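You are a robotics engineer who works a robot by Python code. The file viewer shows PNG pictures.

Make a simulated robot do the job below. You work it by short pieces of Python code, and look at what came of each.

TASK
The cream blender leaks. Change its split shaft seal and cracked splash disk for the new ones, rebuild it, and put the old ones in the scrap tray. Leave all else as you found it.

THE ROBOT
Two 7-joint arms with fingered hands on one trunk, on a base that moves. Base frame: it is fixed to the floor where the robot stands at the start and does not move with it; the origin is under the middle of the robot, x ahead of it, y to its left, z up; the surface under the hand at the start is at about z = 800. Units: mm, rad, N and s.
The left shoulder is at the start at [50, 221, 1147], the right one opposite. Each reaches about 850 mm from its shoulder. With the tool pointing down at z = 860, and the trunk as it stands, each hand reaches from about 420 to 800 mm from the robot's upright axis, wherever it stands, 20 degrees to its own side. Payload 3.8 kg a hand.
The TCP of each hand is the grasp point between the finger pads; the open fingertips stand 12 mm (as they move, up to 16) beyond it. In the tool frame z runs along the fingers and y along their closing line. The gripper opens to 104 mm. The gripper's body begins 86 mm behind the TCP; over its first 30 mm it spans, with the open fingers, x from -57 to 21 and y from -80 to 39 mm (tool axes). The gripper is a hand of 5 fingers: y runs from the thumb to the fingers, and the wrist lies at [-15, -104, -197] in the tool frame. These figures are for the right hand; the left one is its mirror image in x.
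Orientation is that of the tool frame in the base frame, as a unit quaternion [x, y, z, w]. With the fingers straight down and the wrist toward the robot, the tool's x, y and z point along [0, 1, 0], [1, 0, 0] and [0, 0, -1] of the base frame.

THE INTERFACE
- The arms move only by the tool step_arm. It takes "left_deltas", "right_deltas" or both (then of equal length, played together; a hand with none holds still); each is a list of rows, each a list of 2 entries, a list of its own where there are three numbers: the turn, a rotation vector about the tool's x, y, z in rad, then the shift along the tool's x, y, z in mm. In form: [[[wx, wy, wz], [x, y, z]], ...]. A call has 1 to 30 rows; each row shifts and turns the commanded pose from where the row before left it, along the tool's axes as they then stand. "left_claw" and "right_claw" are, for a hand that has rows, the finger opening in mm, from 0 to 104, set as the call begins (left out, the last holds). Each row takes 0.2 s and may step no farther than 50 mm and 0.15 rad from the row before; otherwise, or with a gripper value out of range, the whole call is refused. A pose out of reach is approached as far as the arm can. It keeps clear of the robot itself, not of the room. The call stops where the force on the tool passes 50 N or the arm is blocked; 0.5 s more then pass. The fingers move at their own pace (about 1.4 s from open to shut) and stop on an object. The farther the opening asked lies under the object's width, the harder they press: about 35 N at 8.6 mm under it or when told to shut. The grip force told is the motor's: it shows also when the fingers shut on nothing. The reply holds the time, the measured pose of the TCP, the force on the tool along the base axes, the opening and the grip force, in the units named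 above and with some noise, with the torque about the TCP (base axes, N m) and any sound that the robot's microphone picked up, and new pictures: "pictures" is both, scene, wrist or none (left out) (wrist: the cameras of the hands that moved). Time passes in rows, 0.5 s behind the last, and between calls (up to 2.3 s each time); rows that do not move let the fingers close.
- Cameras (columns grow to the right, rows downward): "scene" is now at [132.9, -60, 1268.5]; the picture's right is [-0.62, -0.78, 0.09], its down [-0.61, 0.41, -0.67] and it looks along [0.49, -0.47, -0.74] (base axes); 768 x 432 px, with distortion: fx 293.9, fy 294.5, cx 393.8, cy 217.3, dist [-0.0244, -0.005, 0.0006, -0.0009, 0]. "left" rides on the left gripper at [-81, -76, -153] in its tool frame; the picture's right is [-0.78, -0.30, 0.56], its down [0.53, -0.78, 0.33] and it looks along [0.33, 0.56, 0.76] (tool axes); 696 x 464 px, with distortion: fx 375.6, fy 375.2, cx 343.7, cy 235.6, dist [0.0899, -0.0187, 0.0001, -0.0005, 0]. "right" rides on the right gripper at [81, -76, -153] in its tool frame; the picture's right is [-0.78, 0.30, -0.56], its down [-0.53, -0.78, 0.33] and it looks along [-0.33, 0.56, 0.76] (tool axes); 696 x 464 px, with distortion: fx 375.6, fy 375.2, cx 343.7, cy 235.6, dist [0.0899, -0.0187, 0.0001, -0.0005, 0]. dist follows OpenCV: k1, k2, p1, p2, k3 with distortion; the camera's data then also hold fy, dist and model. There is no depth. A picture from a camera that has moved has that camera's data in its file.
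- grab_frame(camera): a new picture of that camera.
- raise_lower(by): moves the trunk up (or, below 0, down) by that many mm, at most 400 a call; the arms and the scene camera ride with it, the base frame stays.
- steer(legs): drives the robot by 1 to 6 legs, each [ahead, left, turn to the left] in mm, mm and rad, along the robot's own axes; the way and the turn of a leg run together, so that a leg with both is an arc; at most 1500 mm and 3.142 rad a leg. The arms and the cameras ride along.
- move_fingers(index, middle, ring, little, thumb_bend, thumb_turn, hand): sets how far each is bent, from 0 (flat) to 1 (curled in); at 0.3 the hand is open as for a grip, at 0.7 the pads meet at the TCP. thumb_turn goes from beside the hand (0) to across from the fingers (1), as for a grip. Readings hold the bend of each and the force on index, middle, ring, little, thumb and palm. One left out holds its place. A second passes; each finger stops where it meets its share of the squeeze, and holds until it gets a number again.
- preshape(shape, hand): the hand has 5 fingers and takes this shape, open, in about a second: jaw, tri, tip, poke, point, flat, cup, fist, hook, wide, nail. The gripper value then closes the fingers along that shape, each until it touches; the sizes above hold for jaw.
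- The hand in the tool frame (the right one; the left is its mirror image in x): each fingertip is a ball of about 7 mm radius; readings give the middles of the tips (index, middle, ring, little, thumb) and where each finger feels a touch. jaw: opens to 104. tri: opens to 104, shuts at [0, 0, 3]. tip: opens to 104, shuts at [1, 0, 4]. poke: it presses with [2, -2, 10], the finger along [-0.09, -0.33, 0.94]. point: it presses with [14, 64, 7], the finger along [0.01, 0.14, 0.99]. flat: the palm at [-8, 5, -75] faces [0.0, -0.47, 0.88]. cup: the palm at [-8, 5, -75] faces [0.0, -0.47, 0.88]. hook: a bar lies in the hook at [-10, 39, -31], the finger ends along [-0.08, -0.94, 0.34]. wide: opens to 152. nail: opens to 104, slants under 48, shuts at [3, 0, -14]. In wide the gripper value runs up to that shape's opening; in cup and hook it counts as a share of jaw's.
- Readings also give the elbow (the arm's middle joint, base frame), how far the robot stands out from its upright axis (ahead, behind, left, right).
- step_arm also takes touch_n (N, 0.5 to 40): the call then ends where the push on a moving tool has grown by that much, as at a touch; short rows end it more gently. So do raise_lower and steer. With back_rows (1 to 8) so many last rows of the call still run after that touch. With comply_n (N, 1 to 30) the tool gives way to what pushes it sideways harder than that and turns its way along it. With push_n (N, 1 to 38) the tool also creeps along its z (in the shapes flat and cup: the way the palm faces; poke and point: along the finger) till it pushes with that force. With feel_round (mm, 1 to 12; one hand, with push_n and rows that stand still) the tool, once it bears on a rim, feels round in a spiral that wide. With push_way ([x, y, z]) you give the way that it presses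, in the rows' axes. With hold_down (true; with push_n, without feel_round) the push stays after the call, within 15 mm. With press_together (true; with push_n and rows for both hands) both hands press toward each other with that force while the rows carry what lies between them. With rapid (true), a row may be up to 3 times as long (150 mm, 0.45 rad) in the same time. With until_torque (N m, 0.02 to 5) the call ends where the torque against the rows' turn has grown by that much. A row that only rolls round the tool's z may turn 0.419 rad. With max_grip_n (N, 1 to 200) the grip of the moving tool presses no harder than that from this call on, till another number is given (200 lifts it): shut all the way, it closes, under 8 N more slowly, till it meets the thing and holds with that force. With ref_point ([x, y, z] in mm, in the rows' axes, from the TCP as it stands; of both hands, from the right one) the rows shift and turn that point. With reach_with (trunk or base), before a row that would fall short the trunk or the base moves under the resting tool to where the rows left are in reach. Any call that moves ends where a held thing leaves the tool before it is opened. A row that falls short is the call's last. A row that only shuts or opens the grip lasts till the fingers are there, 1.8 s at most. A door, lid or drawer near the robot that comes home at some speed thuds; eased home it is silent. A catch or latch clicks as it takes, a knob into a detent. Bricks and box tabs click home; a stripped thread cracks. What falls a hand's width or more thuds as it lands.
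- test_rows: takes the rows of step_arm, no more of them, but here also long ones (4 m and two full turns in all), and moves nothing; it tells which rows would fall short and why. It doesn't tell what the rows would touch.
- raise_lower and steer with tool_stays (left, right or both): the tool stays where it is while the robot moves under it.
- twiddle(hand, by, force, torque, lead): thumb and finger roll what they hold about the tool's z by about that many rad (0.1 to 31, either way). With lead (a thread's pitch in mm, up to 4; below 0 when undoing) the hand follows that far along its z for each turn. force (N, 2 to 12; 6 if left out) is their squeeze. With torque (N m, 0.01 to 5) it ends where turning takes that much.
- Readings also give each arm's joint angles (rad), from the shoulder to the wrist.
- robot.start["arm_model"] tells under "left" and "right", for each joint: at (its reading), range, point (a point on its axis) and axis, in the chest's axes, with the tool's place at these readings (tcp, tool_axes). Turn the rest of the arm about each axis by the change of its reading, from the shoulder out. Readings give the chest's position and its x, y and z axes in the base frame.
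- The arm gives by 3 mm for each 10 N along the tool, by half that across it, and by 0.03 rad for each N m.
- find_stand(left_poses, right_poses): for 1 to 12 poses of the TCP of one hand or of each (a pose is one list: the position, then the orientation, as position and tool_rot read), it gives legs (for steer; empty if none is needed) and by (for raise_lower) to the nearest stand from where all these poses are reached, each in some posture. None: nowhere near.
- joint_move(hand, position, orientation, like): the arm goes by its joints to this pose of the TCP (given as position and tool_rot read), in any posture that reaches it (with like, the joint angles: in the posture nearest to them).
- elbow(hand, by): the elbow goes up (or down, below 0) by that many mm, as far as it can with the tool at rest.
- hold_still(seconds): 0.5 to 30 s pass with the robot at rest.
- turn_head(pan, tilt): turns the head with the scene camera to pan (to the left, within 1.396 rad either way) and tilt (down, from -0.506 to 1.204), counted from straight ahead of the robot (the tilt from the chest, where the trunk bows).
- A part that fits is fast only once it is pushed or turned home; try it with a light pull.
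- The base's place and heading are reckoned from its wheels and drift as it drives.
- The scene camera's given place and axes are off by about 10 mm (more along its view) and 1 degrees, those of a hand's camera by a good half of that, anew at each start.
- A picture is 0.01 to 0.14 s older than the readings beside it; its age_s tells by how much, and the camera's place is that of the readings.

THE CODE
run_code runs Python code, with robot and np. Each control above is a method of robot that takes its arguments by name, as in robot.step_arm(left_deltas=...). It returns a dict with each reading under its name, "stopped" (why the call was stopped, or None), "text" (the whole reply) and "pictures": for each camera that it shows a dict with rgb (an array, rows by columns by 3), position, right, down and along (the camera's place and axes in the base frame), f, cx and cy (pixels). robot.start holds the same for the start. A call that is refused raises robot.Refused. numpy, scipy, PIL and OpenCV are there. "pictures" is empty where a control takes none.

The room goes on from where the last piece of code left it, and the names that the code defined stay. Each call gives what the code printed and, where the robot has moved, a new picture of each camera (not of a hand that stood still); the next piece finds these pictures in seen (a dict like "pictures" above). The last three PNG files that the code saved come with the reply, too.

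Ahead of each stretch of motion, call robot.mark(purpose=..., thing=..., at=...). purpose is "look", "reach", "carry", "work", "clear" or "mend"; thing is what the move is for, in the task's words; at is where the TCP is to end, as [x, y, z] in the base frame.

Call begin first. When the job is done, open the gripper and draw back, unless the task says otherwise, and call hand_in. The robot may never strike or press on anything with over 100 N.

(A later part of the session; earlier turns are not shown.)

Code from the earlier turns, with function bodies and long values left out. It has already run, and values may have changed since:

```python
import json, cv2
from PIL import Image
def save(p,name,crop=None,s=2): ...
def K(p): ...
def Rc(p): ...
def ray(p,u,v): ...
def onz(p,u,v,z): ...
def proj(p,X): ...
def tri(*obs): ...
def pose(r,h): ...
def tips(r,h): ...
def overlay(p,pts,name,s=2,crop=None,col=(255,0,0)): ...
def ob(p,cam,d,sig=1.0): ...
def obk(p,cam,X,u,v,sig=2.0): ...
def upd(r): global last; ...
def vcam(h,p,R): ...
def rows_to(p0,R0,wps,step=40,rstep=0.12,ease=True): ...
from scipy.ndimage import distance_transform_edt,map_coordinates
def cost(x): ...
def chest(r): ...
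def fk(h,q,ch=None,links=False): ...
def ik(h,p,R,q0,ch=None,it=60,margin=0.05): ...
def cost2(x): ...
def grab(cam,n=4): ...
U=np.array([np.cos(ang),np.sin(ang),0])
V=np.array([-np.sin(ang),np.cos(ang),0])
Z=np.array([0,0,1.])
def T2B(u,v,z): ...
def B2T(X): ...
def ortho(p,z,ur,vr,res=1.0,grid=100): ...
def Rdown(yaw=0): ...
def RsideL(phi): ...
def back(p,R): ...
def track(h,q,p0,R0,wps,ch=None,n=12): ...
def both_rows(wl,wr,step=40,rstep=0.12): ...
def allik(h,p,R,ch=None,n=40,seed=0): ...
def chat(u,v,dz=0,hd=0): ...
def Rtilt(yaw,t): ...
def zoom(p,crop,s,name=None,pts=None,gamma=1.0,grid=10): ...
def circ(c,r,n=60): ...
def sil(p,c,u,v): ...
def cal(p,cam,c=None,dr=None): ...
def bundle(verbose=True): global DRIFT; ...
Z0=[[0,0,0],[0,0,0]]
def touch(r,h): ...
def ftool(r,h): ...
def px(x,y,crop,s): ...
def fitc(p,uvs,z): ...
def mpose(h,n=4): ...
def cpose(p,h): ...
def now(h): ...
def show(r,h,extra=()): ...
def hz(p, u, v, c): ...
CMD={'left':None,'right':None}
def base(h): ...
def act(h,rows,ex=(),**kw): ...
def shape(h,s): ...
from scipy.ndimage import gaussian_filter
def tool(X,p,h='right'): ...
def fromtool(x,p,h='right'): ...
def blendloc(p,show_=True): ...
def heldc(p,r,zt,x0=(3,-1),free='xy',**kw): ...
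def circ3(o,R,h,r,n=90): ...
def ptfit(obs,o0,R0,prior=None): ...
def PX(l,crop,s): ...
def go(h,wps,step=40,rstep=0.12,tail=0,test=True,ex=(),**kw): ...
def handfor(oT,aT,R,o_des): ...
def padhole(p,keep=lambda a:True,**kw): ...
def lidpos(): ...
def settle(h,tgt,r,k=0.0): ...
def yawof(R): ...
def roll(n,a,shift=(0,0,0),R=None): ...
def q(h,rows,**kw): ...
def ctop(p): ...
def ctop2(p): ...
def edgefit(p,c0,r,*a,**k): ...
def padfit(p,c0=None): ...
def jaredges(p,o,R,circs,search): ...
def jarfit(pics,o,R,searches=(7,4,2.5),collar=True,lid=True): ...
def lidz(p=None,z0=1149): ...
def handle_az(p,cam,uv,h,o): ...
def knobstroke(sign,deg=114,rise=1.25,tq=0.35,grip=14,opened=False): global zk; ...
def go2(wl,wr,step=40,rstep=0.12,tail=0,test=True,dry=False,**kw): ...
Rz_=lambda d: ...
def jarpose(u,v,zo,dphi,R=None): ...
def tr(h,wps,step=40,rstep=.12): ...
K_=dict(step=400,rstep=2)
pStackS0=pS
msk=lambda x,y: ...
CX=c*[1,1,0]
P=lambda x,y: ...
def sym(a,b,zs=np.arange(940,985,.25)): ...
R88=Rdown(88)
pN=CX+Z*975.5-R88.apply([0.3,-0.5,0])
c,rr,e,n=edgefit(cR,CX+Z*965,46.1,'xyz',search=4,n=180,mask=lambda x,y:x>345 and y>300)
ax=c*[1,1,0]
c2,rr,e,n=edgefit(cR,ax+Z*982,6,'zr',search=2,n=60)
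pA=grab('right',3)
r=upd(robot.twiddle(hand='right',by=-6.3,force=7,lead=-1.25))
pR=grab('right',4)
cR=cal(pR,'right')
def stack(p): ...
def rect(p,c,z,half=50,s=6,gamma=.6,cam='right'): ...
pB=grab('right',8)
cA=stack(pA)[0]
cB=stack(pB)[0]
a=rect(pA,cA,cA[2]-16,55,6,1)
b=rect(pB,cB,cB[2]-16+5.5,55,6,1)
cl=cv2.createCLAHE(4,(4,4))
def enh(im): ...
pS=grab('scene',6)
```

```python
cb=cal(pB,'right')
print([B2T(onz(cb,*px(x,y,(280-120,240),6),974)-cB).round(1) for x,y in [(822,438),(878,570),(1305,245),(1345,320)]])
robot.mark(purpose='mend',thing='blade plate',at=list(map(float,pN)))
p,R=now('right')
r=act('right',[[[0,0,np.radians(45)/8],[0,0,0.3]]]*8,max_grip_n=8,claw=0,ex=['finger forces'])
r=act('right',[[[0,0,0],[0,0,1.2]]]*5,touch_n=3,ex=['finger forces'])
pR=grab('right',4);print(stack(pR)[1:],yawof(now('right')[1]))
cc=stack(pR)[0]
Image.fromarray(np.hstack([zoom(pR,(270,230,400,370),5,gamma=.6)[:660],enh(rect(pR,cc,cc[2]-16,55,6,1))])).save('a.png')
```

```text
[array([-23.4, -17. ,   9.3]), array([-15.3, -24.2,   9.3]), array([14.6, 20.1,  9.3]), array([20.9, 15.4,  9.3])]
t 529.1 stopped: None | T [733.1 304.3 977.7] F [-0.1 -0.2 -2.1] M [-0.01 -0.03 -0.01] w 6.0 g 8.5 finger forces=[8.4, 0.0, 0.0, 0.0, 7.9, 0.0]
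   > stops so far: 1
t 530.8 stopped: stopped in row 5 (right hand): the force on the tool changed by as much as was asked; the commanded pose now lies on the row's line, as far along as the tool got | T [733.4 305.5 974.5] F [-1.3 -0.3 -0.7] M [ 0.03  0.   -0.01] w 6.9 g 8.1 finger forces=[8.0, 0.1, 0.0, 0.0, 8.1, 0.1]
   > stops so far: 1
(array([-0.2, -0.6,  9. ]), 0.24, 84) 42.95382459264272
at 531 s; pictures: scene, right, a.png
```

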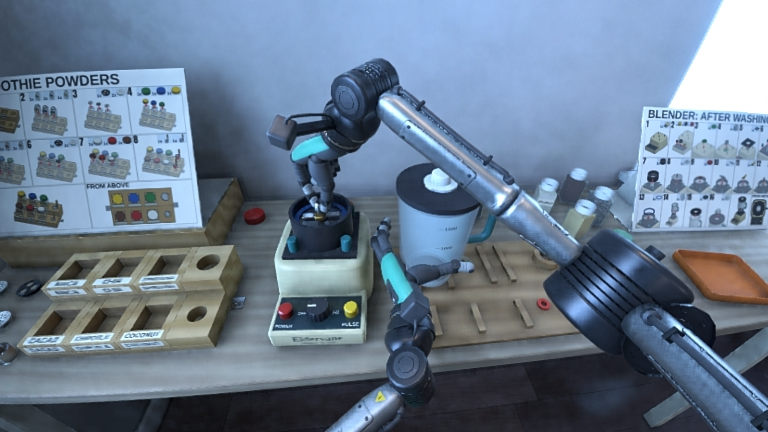

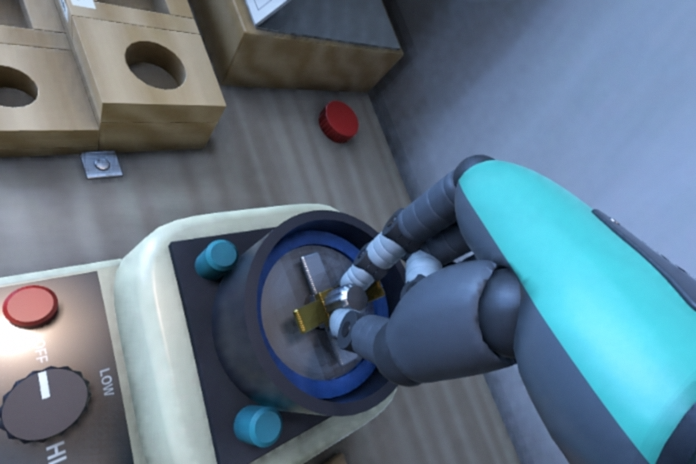

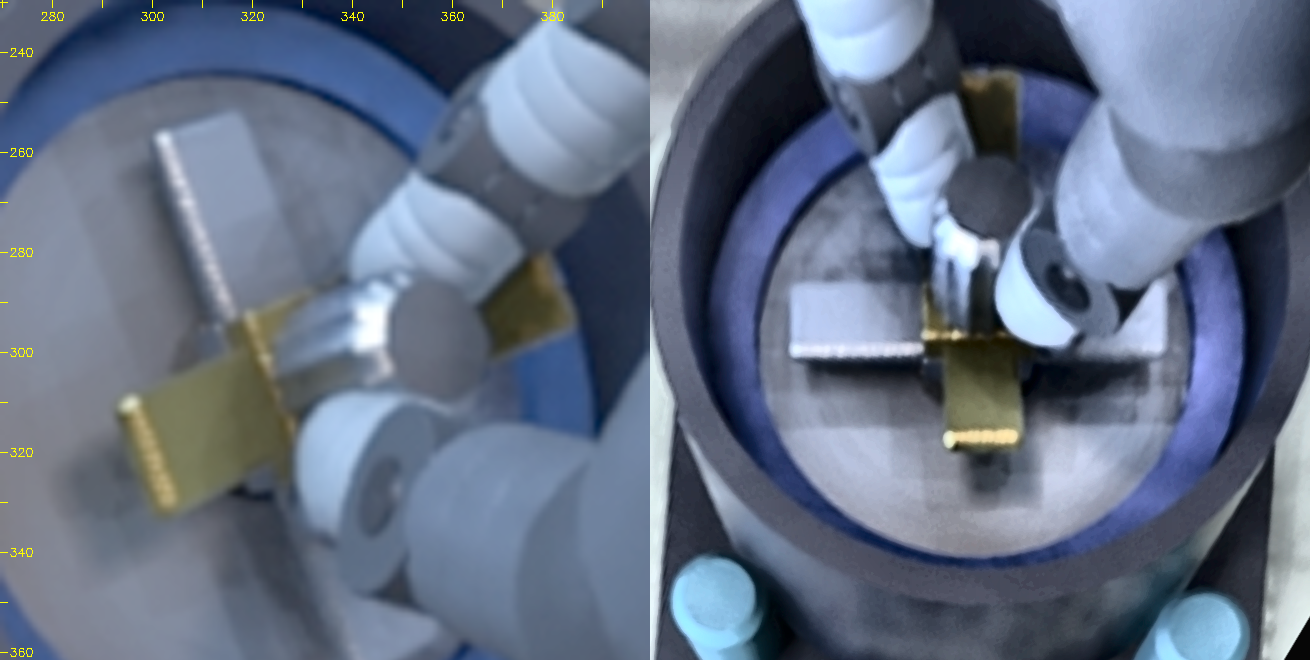

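```python
robot.mark(purpose='work',thing='blade cap nut',at=list(map(float,pN)))
r=act('right',[Z0]*5,max_grip_n=16,claw=0,push_n=8,ex=['finger forces'])
r=act('right',[[[0,0,-np.radians(45)/8],[0,0,0]]]*8,push_n=8,ex=['finger forces'])
pR=grab('right',4);print(stack(pR)[1:],yawof(now('right')[1]))
cc=stack(pR)[0]
Image.fromarray(np.hstack([zoom(pR,(270,230,400,370),5,gamma=.6)[:660],enh(rect(pR,cc,cc[2]-16,55,6,1))])).save('a.png')
```

```text
t 532.0 stopped: None | T [732.4 304.6 973.1] F [ 0.9 -0.7  4.2] M [ 0.02 -0.02 -0.04] w 6.8 g 15.7 finger forces=[14.9, 0.0, 0.0, 0.1, 15.1, 0.0]
   > stops so far: 1
t 534.0 stopped: None | T [733.3 305.6 972.7] F [ 0.7 -0.2  5.4] M [ 0.03  0.   -0.02] w 6.8 g 15.8 finger forces=[15.2, 0.1, 0.0, 0.0, 15.7, 0.0]
   > stops so far: 1
(array([-0.2, -1. ,  7.8]), 0.18, 99) 87.69781489877336
at 534 s; pictures: scene, right, a.png
```

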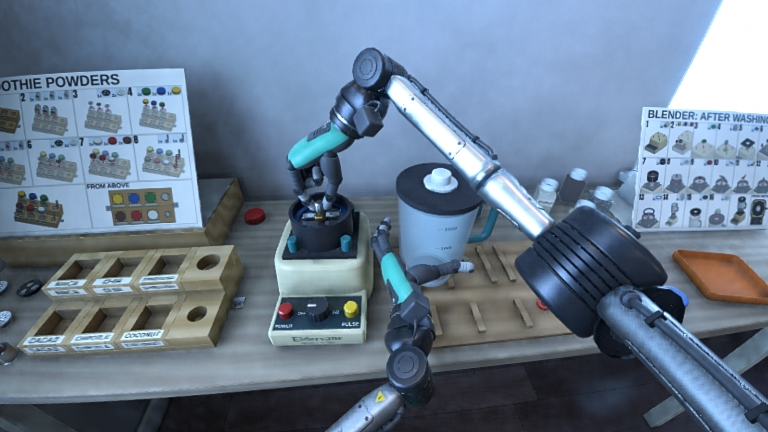

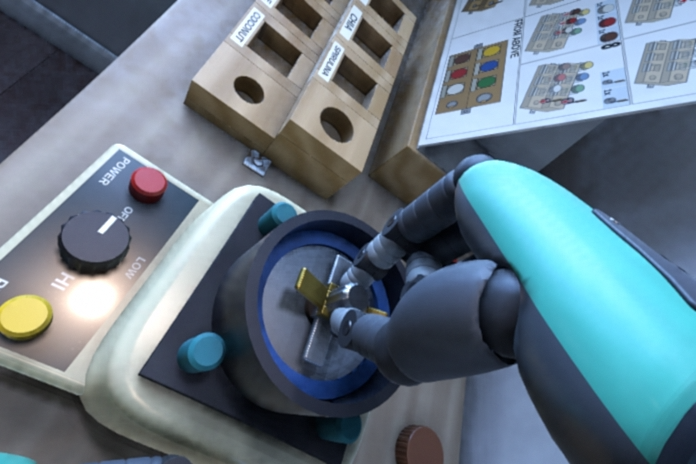

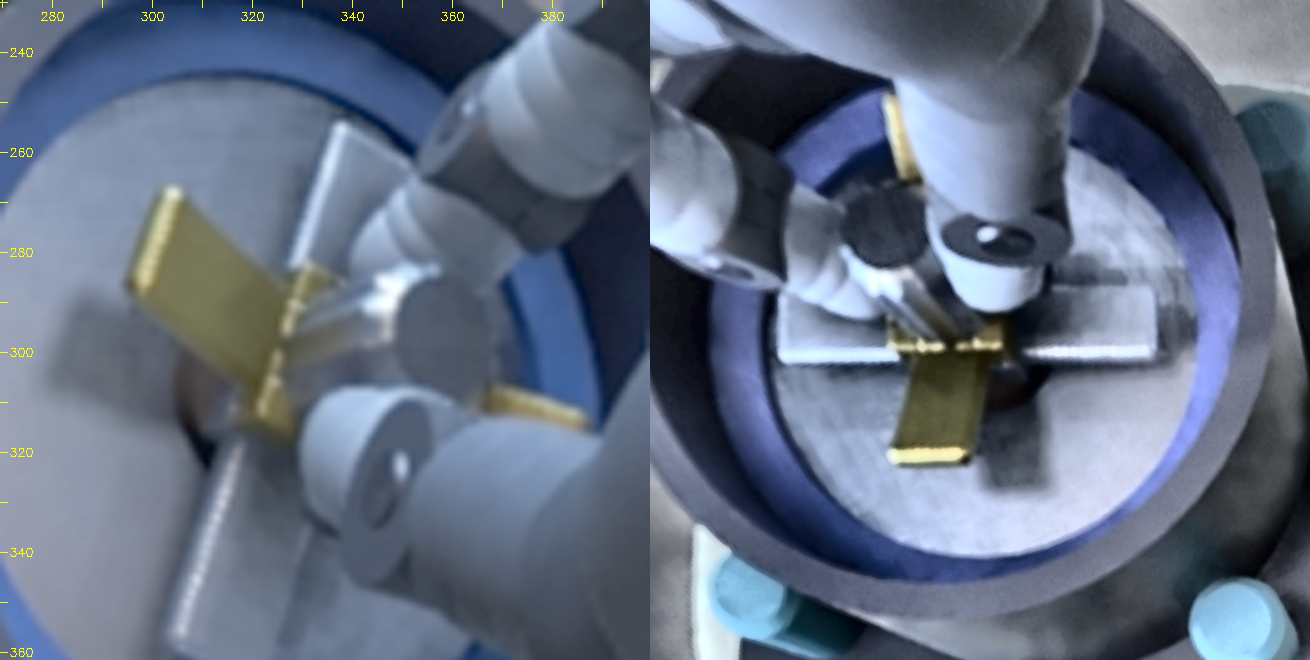

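```python
print(B2T(cc));NAX=T2B(732.6,304.9,0)
NP=[]
def nutstroke(sign,zt,deg=124,y_lo=-32,y_hi=92,grip=10,push=4,tq=None,pre=0,n=9):
    y0=y_lo if sign<0 else y_hi
    rows=[Z0,[[0,0,0],[0,0,-pre/2]],[[0,0,0],[0,0,-pre/2]]] if pre else [Z0,Z0]
    r=q('right',rows,claw=22)
    if r['stopped']: print('open',r['stopped']);return None
    p,R=now('right');a=np.radians(yawof(R)-y0)
    d=(NAX+Z*zt-(p+R.apply([0,-.5,0])))*[.5,.5,1]
    r=q('right',roll(6,a/6,d,R)+[Z0],claw=22)
    if r['stopped']: print('return',r['stopped']);return None
    p1,R1=now('right');pic1=grab('right',1);s1=stack(pic1)[1]
    kw={} if tq is None else dict(until_torque=tq)
    r=q('right',[Z0,Z0,Z0]+[[[0,0,sign*np.radians(deg)/n],[0,0,0]]]*n,claw=0,max_grip_n=grip,push_n=push,**kw)
    p2,R2=now('right');pic=grab('right',3);NP.append(pic)
    print('t',r['time_s'],'start',B2T(p1).round(1),s1,'end',B2T(p2).round(1),stack(pic)[1],'turned',round(yawof(R2)-yawof(R1)),'F',B2T(r['right_wrist_force']).round(1),'Mz',r['right_torque'][2],'w',r['right_gripper_width'],r['stopped'],[l for l in r['text'].split('\n') if 'sound' in l or 'click' in l])
    return r
NP.append(pR)
tr('right',[(NAX+Z*979,Rdown(88)),(NAX+Z*979,Rdown(30)),(NAX+Z*979,Rdown(-20)),(NAX+Z*979,Rdown(-34)),(NAX+Z*985,Rdown(-34)),(NAX+Z*985,Rdown(30)),(NAX+Z*985,Rdown(94))],**K_)
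CMD['right']=None
r=nutstroke(-1,979.5,pre=5)
def sheet(ps,crop=(280,240,400,350),s=4,cols=3):
    ims=[zoom(p_,crop,s,gamma=.6) for p_ in ps]
    while len(ims)%cols: ims.append(0*ims[0])
    Image.fromarray(np.vstack([np.hstack(ims[i:i+cols]) for i in range(0,len(ims),cols)])).save('a.png')
sheet(NP,s=6,cols=2)
```

```text
[733.52 304.6  964.97]
7 every row is in reach
t 541.8 start [731.6 304.7 979.1] [-1.3  0.4 14.3] end [734.3 303.9 977.1] [-0.6 -0.1 12. ] turned 124 F [ 3.2 -0.4  4.1] Mz -0.01 w 12.5 None []
at 542 s; pictures: scene, right, a.png
```

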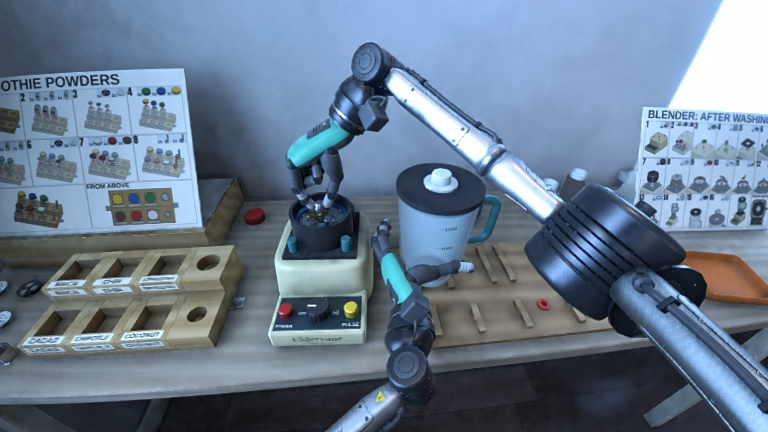

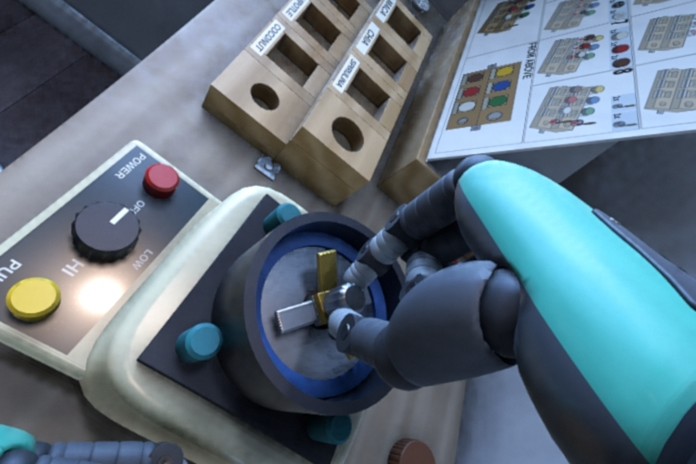

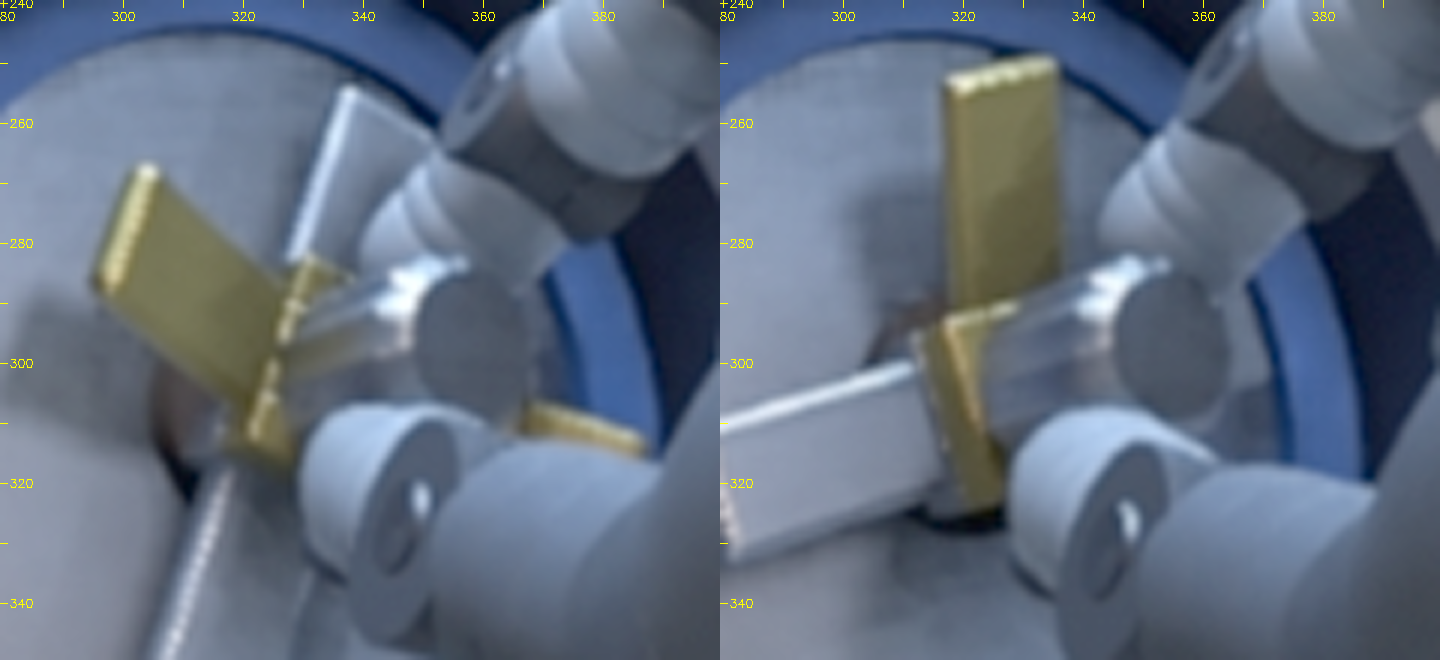

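```python
def wingaz(p,z=969,rr=26.5):
    c=stack(p)[0];c_=cal(p,'right');a=np.radians(np.arange(0,360,1.));sc=[]
    im=gaussian_filter(p['rgb'].astype(float),(1,1,0));yel=(im[...,0]+im[...,1])/2-im[...,2]
    for t in a:
        X=np.array([c*[1,1,0]+(np.cos(t)*U+np.sin(t)*V)*r_+Z*(c[2]-965+960.5+(r_-8)*.45) for r_ in (16,19,22,25)]);uv=proj(c_,X)
        sc.append(map_coordinates(yel,[uv[:,1],uv[:,0]],order=1).mean())
    sc=np.array(sc);j=gaussian_filter(sc,5,mode='wrap').argmax();w=np.clip(np.roll(sc,180-j)[140:221]-(sc[j]+np.median(sc))/2,0,None)>0
    return round(j+(np.arange(-40,41)[w]).mean(),1)
print(wingaz(NP[0]),wingaz(NP[1]))
robot.mark(purpose='mend',thing='blade plate',at=list(map(float,NAX+Z*978)))
r=act('right',[[[0,0,0],[0,0,-1.2]]]+[[[0,0,np.radians(123)/10],[0,0,0]]]*10,ex=['finger forces'])
pR=grab('right',2);print(wingaz(pR),stack(pR)[1:],yawof(now('right')[1]))
r=q('right',[Z0,Z0],claw=24)
p,R=now('right');d=(NAX+Z*979-(p+R.apply([0,-.5,0])))*[.5,.5,1]
r=act('right',roll(5,np.radians(yawof(R)-43)/5,d,R)+[Z0],claw=24)
pR=grab('right',3);print(wingaz(pR),stack(pR)[1:],yawof(now('right')[1]))
sheet([pR],s=7,cols=1)
```

```text
187.0 141.0
t 544.5 stopped: None | T [730.5 304.8 976.6] F [ 0.5 -0.3  3.9] M [ 0.04 -0.04  0.  ] w 11.9 g 9.5 finger forces=[9.8, 0.0, 0.0, 0.0, 9.6, 0.0]
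   > stops so far: 1
114.5 (array([-1.1,  1.3, 12.6]), 1.28, 36) -31.1035896660093
t 547.6 stopped: None | T [732.3 304.3 980.8] F [-0.1  0.  -0.1] M [-0.01  0.02 -0.04] w 26.1 g 0.0 
   > stops so far: 1
143.0 (array([-0.6, -0. , 15.4]), 0.18, 90) 43.32456941009946
at 548 s; pictures: scene, right, a.png
```

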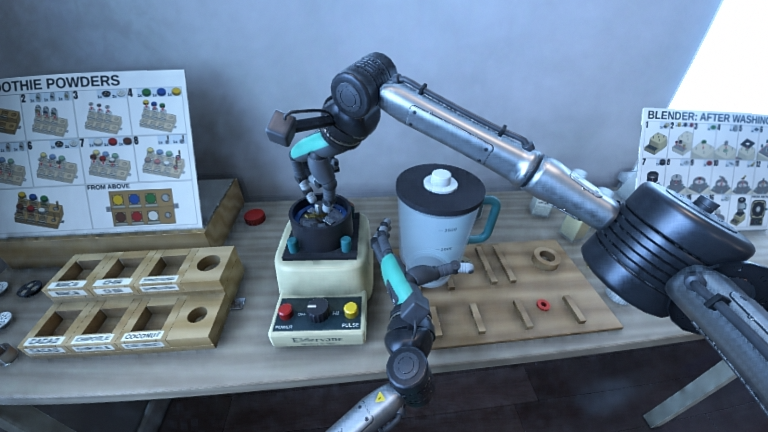

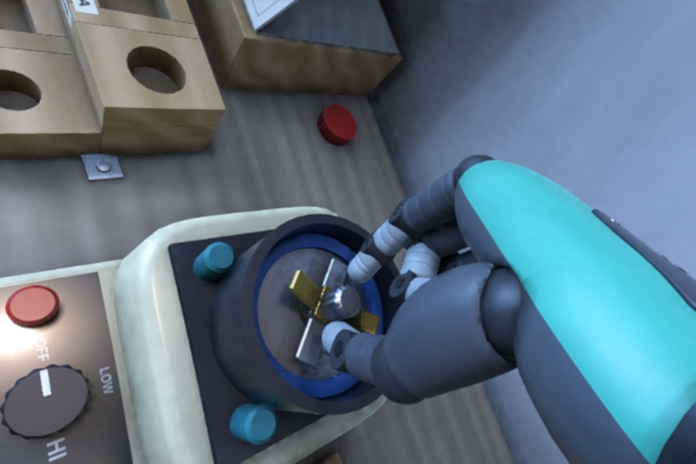

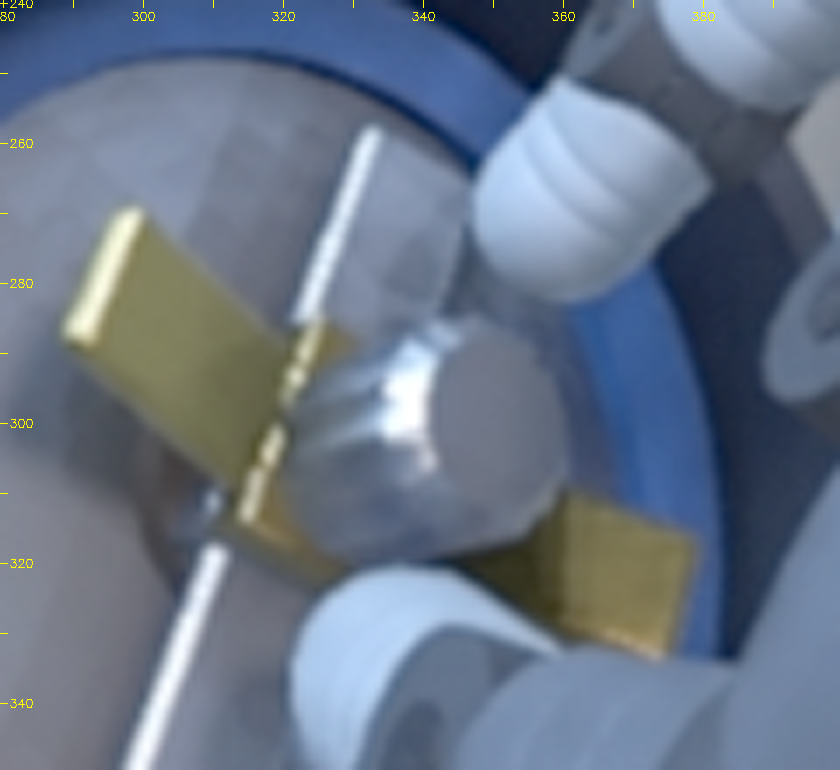

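```python
robot.mark(purpose='work',thing='blade cap nut',at=list(map(float,NAX+Z*984)))
def nuth(p):
    c,_,e,n=stack(p);c_=cal(p,'right');best=None
    for h in (14,15.5,17,18.5,20):
        o_=edgefit(c_,c+Z*h,6.2,'xy',search=1.5,n=60)
        o_=edgefit(c_,o_[0],6.2,'xy',search=1.5,n=60)
        if best is None or o_[3]>best[3]: best=o_
    uv=proj(c_,best[0]);hs=np.arange(8,30,.05);d=np.linalg.norm(proj(c_,c+hs[:,None]*Z)-uv,axis=1)
    return round(hs[d.argmin()],2),round(d.min(),1),best[3]
print([nuth(p_) for p_ in (pA,NP[0],NP[1],pR)])
r=q('right',[Z0,Z0,Z0]+[[[0,0,-np.radians(50)/4],[0,0,0]]]*4,claw=0,max_grip_n=10,push_n=4.5)
pR=grab('right',3);NP=[pR];print(r['right_gripper_width'],B2T(r['right_wrist_force']),wingaz(pR),nuth(pR),stack(pR)[1])
for i in range(3):
    r=nutstroke(-1,979.8+.4*i,deg=112,y_lo=-19,y_hi=93,push=4.5,n=8)
    print('   wing',wingaz(NP[-1]),'nut',nuth(NP[-1]))
    if r is None or r['stopped'] or abs(wingaz(NP[-1])-142)>12: break
sheet(NP,s=6,cols=2)
```

```text
[(np.float64(15.2), np.float64(1.8), 40), (np.float64(14.1), np.float64(0.7), 36), (np.float64(13.9), np.float64(0.9), 38), (np.float64(13.3), np.float64(0.2), 35)]
15.7 [-0.29  0.64  3.3 ] 141.5 (np.float64(13.9), np.float64(0.8), 37) [-0.7 -0.7 13.3]
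t 558.7 start [733.7 304.  978.2] [ 0.9 -1.7 13. ] end [734.8 303.4 973.8] [0.8 0.9 9.6] turned 112 F [ 1.8 -0.6  3.2] Mz -0.05 w 13.1 None []
   wing 143.0 nut (np.float64(13.75), np.float64(1.0), 32)
t 567.1 start [733.4 304.7 978.2] [-0.3 -0.3 13.3] end [734.4 305.  974.7] [-0.7 -0.9  9.6] turned 112 F [-1.5 -1.3  3.8] Mz 0.01 w 13.5 None []
   wing 141.0 nut (np.float64(15.05), np.float64(0.9), 41)
t 574.1 start [732.3 305.9 980.2] [-0.8  0.7 15.5] end [732.8 304.8 977.9] [-1.5 -0.5 13.4] turned 112 F [ 1.3 -0.6  6.1] Mz -0.02 w 12.2 None []
   wing 142.5 nut (np.float64(15.05), np.float64(0.9), 42)
at 574 s; pictures: scene, right, a.png
```

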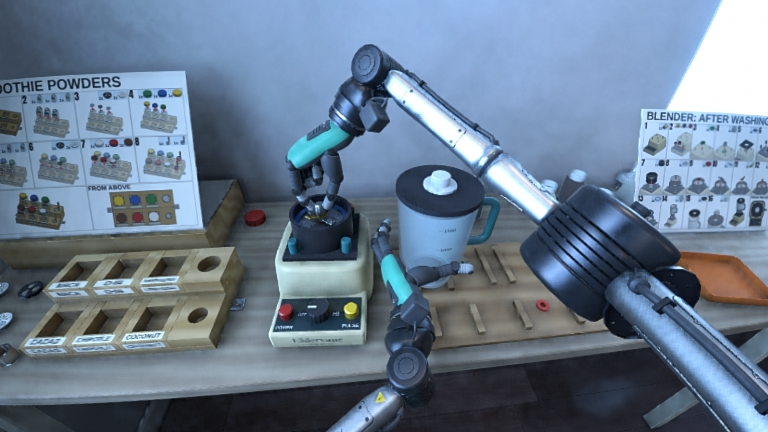

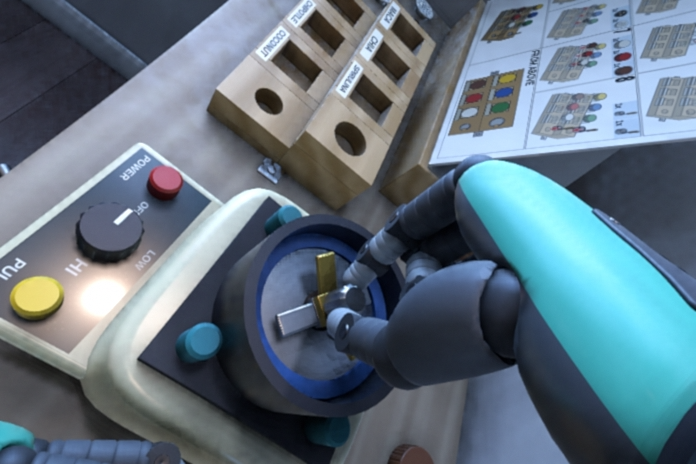

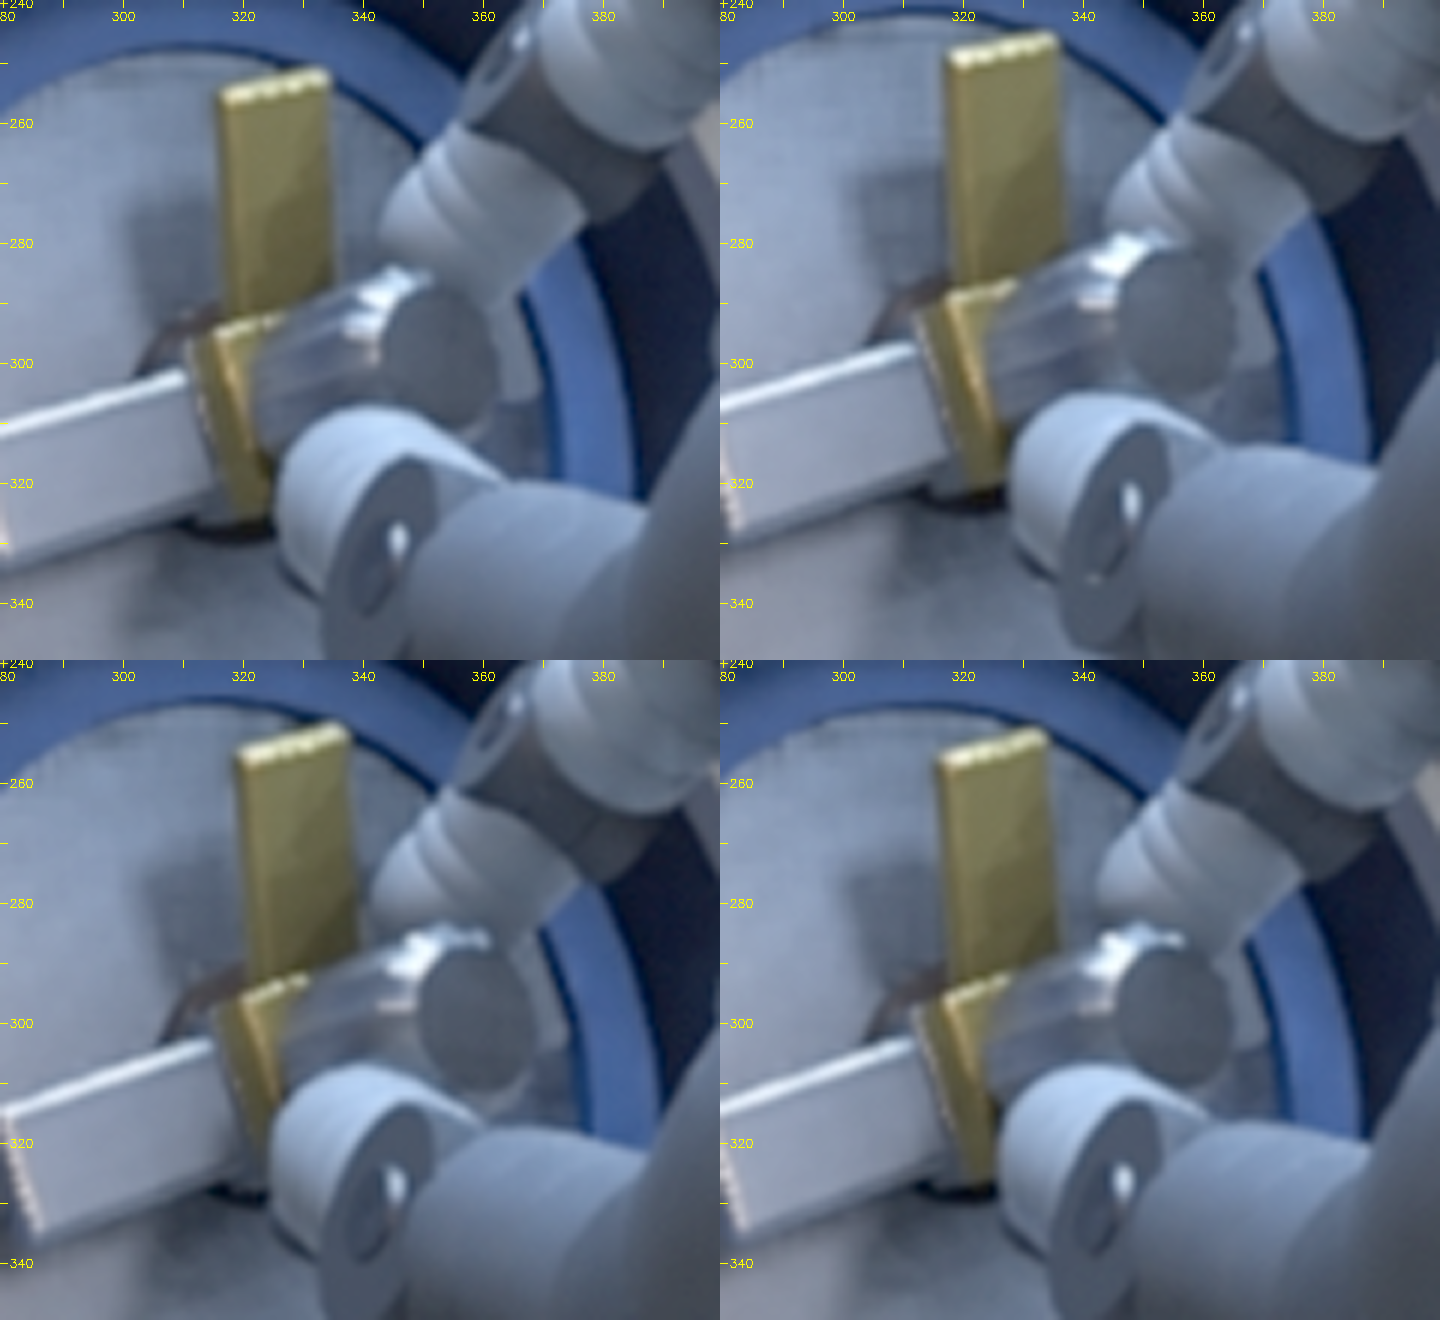

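```python
def tmatch(ref,p,uv,hw=5,search=12,guess=None):
    S=5;g=lambda q_:gaussian_filter(q_['rgb'].astype(np.float32),(.6,.6,0))
    def patch(q_,c,h):
        t=np.arange(-h*S,h*S+1)/S;xx,yy=np.meshgrid(c[0]+t,c[1]+t)
        return cv2.remap(g(q_),xx.astype(np.float32),yy.astype(np.float32),cv2.INTER_CUBIC)
    guess=uv if guess is None else guess
    m=cv2.matchTemplate(patch(p,guess,hw+search),patch(ref,uv,hw),cv2.TM_CCOEFF_NORMED);j=np.unravel_index(m.argmax(),m.shape)
    return np.array(guess)+(np.array([j[1],j[0]])/S-search),m.max()
ref=NP[0];HUB=px(216,335,(280,240),6)
def nutrise(p):
    c,_,e,n=stack(p);c_=cal(p,'right')
    uv,sc=tmatch(ref,p,HUB,6)
    X=onz(c_,*uv,c[2]-2.5);az=np.radians(136-45);ax=X-11.3*(np.cos(az)*U+np.sin(az)*V)
    best=None
    for h in (17,18.5,20,21.5,23,24.5):
        o_=edgefit(c_,ax+Z*h,6.0,'xy',search=1.8,n=72)
        o_=edgefit(c_,o_[0],6.0,'xy',search=1.2,n=72)
        if best is None or o_[3]>best[3]: best=o_
    uv2=proj(c_,best[0]);hs=np.arange(8,32,.02);d=np.linalg.norm(proj(c_,ax+hs[:,None]*Z)-uv2,axis=1)
    return round(float(hs[d.argmin()]),2),round(float(d.min()),1),best[3],round(float(sc),2)
print([nutrise(p_) for p_ in NP])
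```

```text
[(24.1, 0.9, 31, 1.0), (24.44, 1.1, 29, 0.97), (21.64, 2.4, 28, 0.97), (18.8, 1.7, 24, 0.98)]
at 574 s; pictures: none, as the robot has not moved
```

```python
def sideview(p,s=16):
    c,_,e,n=stack(p);c_=cal(p,'right')
    uv,sc=tmatch(ref,p,HUB,6)
    X=onz(c_,*uv,c[2]-2.5);az=np.radians(136-45);ax=X-11.3*(np.cos(az)*U+np.sin(az)*V)
    d=c_['position']-ax;d[2]=0;d/=np.linalg.norm(d);t=np.cross(Z,d)
    hh,tt=np.meshgrid(np.arange(36,-16,-1/s*1.0),np.arange(-10,10,1/s),indexing='ij')
    P_=ax+hh[...,None]*Z+tt[...,None]*t
    uv=proj(c_,P_.reshape(-1,3)).reshape(*hh.shape,2).astype(np.float32)
    im=cv2.remap(p['rgb'],uv[...,0],uv[...,1],cv2.INTER_CUBIC);im=(255*(im/255.)**.7).astype(np.uint8)
    im=np.clip((im.astype(float)-100)*1.8+110,0,255).astype(np.uint8)
    for h in range(-14,36,2):
        y=int((36-h)*s);cv2.line(im,(0,y),(10,y),(255,0,0),1);cv2.putText(im,str(h),(12,y+4),0,.4,(255,0,0),1)
    return im
Image.fromarray(np.hstack([sideview(p_) for p_ in NP])).save('a.png')
```

```text
at 574 s; pictures: a.png
```

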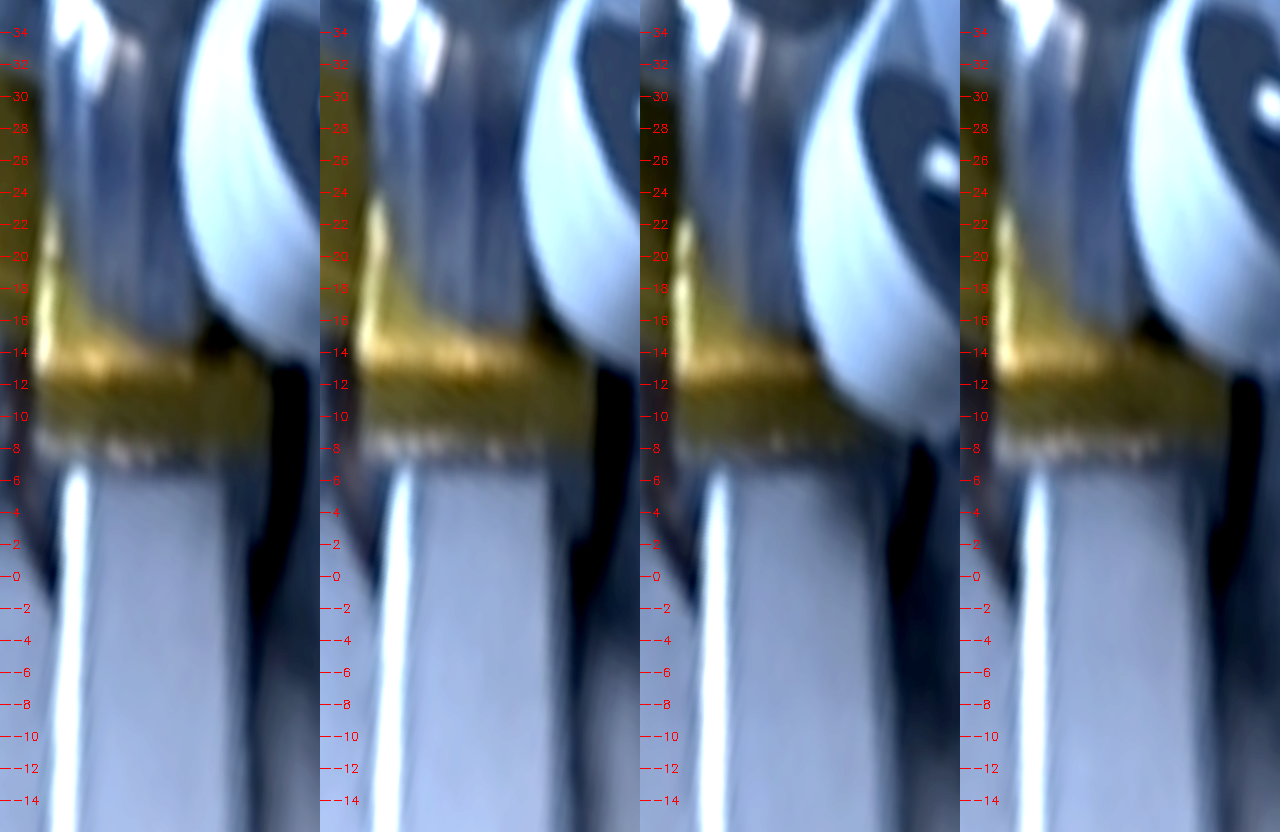

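```python
for i in range(4):
    r=nutstroke(-1,981+.4*i,deg=112,y_lo=-19,y_hi=93,push=3.5,n=8)
    print('   wing',wingaz(NP[-1]))
    if r is None or r['stopped'] or abs(wingaz(NP[-1])-142)>12: break
def sideview(p,s=12):
    c,_,e,n=stack(p);c_=cal(p,'right')
    uv,sc=tmatch(ref,p,HUB,6)
    X=onz(c_,*uv,c[2]-2.5);az=np.radians(181);ax=X-11.3*(np.cos(az)*U+np.sin(az)*V)
    d=c_['position']-ax;d[2]=0;d/=np.linalg.norm(d);t=np.cross(Z,d)
    hh,tt=np.meshgrid(np.arange(42,-22,-1/s*1.0),np.arange(-9,6,1/s),indexing='ij')
    P_=ax+hh[...,None]*Z+tt[...,None]*t
    uv=proj(c_,P_.reshape(-1,3)).reshape(*hh.shape,2).astype(np.float32)
    im=cv2.remap(p['rgb'],uv[...,0],uv[...,1],cv2.INTER_CUBIC);im=(255*(im/255.)**.7).astype(np.uint8)
    im=np.clip((im.astype(float)-100)*1.8+110,0,255).astype(np.uint8)
    for h in range(-20,42,2):
        y=int((42-h)*s);cv2.line(im,(0,y),(6,y),(255,0,0),1);cv2.putText(im,str(h),(7,y+4),0,.35,(255,0,0),1)
    return im
Image.fromarray(np.hstack([sideview(p_) for p_ in NP])).save('b.png');sheet(NP[-2:],s=6,cols=2)
```

```text
t 582.4 start [731.7 306.5 978.9] [-0.5  0.2 13.9] end [733.1 306.2 977.6] [-1.  -0.9 12.2] turned 112 F [0.8 0.6 2.9] Mz -0.01 w 9.3 None []
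   wing 142.5
t 590.3 start [732.1 305.4 981.8] [-1.5  1.4 16.1] end [732.4 305.  979.5] [-1.4 -0.6 14.2] turned 112 F [ 1.3 -1.7  4.2] Mz -0.02 w 12.3 None []
   wing 143.5
t 598.6 start [731.2 307.  982.6] [-0.8  2.3 17.3] end [730.2 305.5 981.2] [-2.7 -1.  15.2] turned 112 F [ 1.3 -1.8  3.2] Mz 0.0 w 14.0 None []
   wing 142.5
t 605.9 start [731.3 306.7 981.1] [-1.2  1.9 16.4] end [732.2 304.5 981.4] [-2.5 -0.5 16.3] turned 112 F [ 1.6 -2.2  3.8] Mz -0.04 w 12.9 None []
   wing 142.0
at 606 s; pictures: scene, b.png, a.png
```

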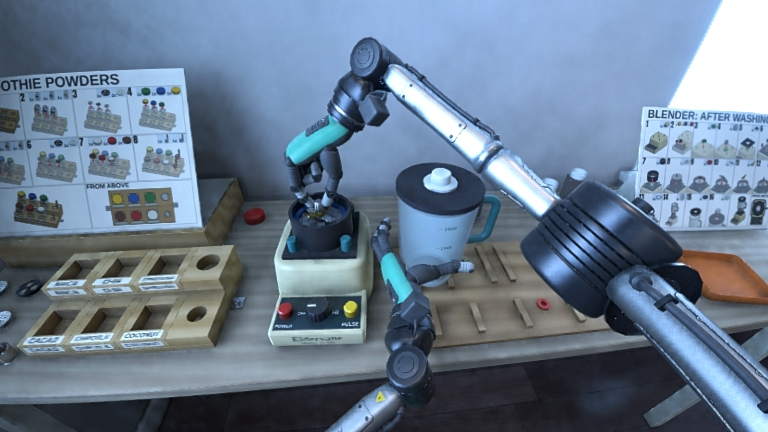

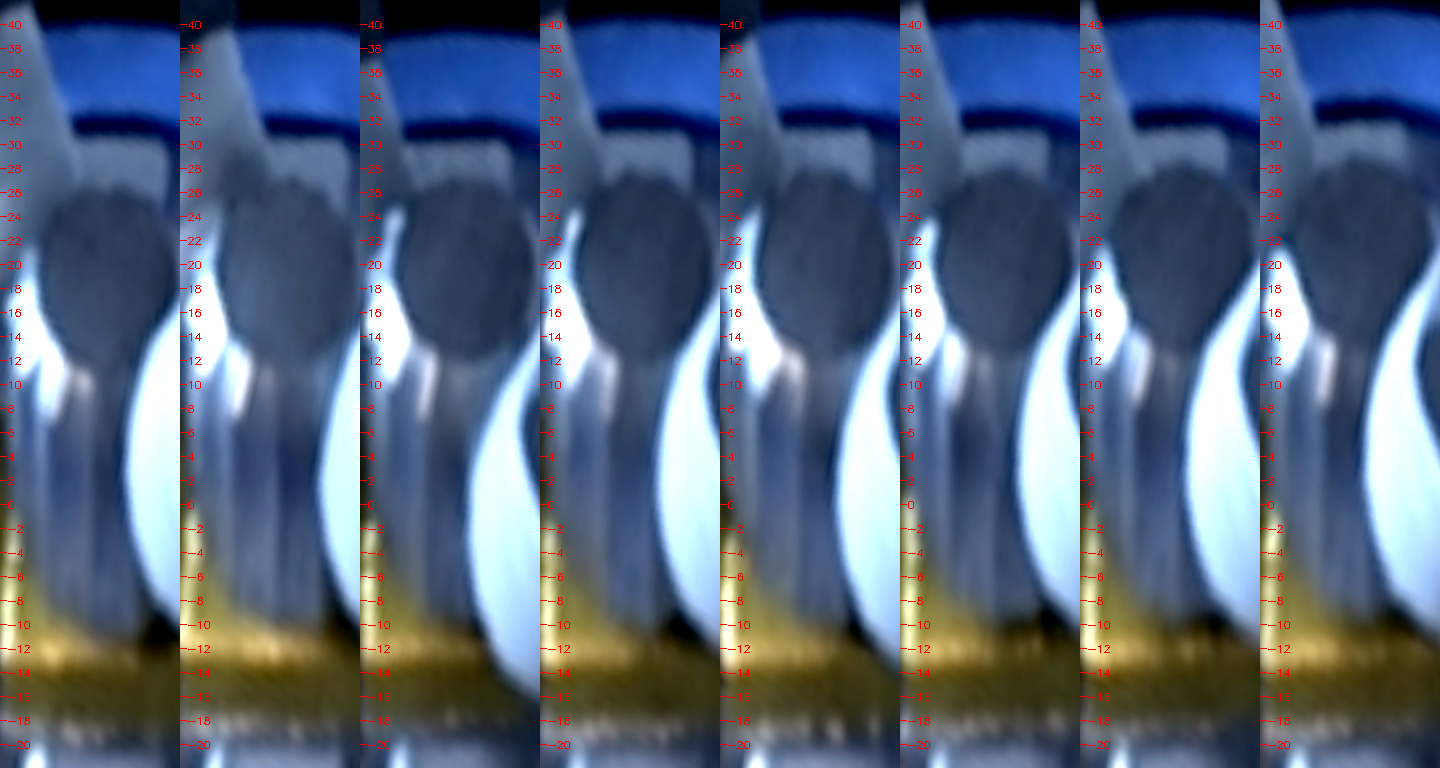

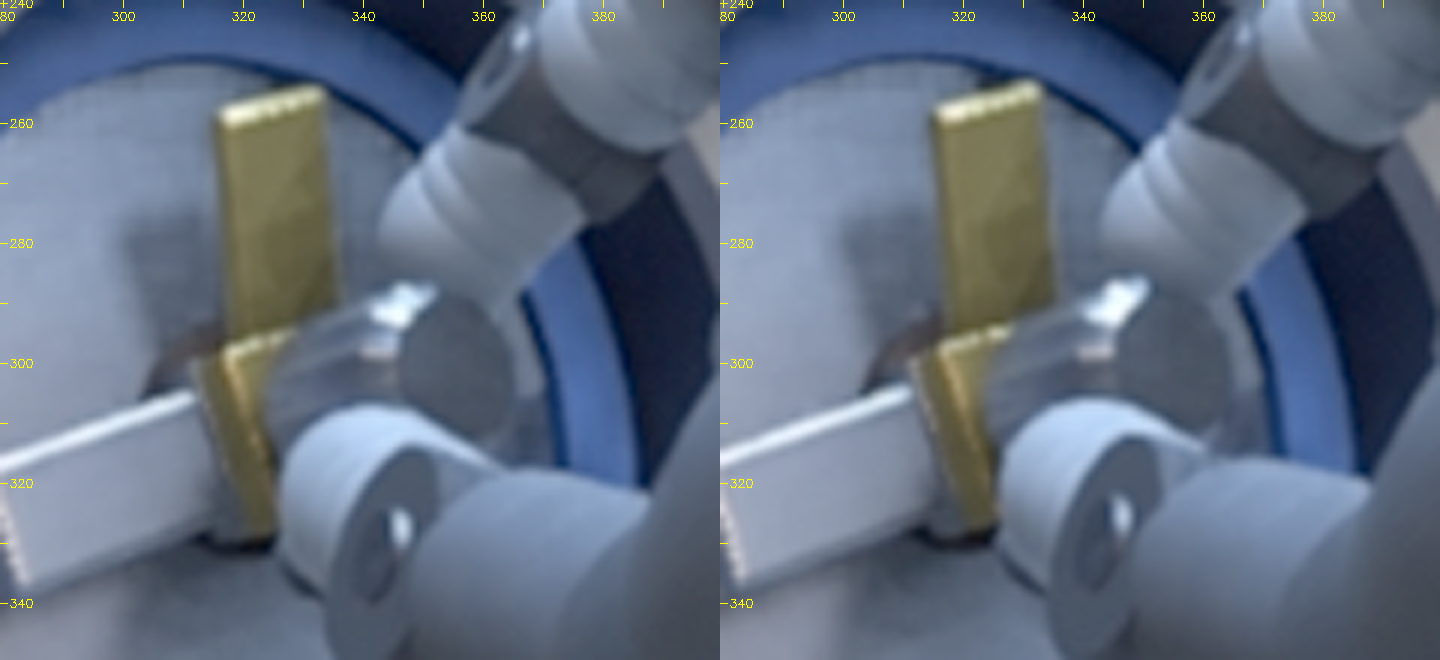

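```python
cs=[stack(p_)[0] for p_ in NP[-4:]];print(B2T(cs).round(1))
NAX=np.mean(cs,0)*[1,1,0];print(B2T(NAX))
for i in range(4):
    r=nutstroke(-1,982+.4*i,deg=112,y_lo=-19,y_hi=93,push=3.5,n=8)
    print('   wing',wingaz(NP[-1]))
    if r is None or r['stopped'] or abs(wingaz(NP[-1])-142)>12: break
Image.fromarray(np.hstack([sideview(p_) for p_ in NP[-7:]])).save('b.png');sheet(NP[-2:],s=6,cols=2)
```

```text
[[734.1 305.2 965.4]
 [733.9 304.4 965.3]
 [733.  304.6 965.9]
 [734.7 304.  965.1]]
[733.92 304.57   0.  ]
t 613.7 start [732.5 307.  979.7] [-1.6  0.9 15.2] end [732.6 307.  977.4] [-1.7 -1.8 12.3] turned 112 F [-0.  -2.5  3.7] Mz 0.01 w 13.4 None []
   wing 141.5
t 621.8 start [732.1 307.  980.7] [-1.6  1.  15.5] end [733.  306.7 979.1] [-1.6 -2.6 14.4] turned 112 F [-0.  -1.4  3.5] Mz -0.01 w 12.8 None []
   wing 141.5
t 629.3 start [731.9 306.5 981.5] [-2.3  1.6 17.1] end [733.  305.7 979.6] [-1.2 -1.6 14.5] turned 112 F [ 2.5 -0.3  4.4] Mz -0.03 w 12.4 None []
   wing 143.5
t 637.3 start [732.2 306.5 981.8] [-1.5  1.3 17. ] end [731.4 306.1 980.7] [-1.9 -1.4 15.6] turned 112 F [ 0.7 -0.6  3.4] Mz -0.02 w 11.9 None []
   wing 143.5
at 637 s; pictures: scene, b.png, a.png
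```

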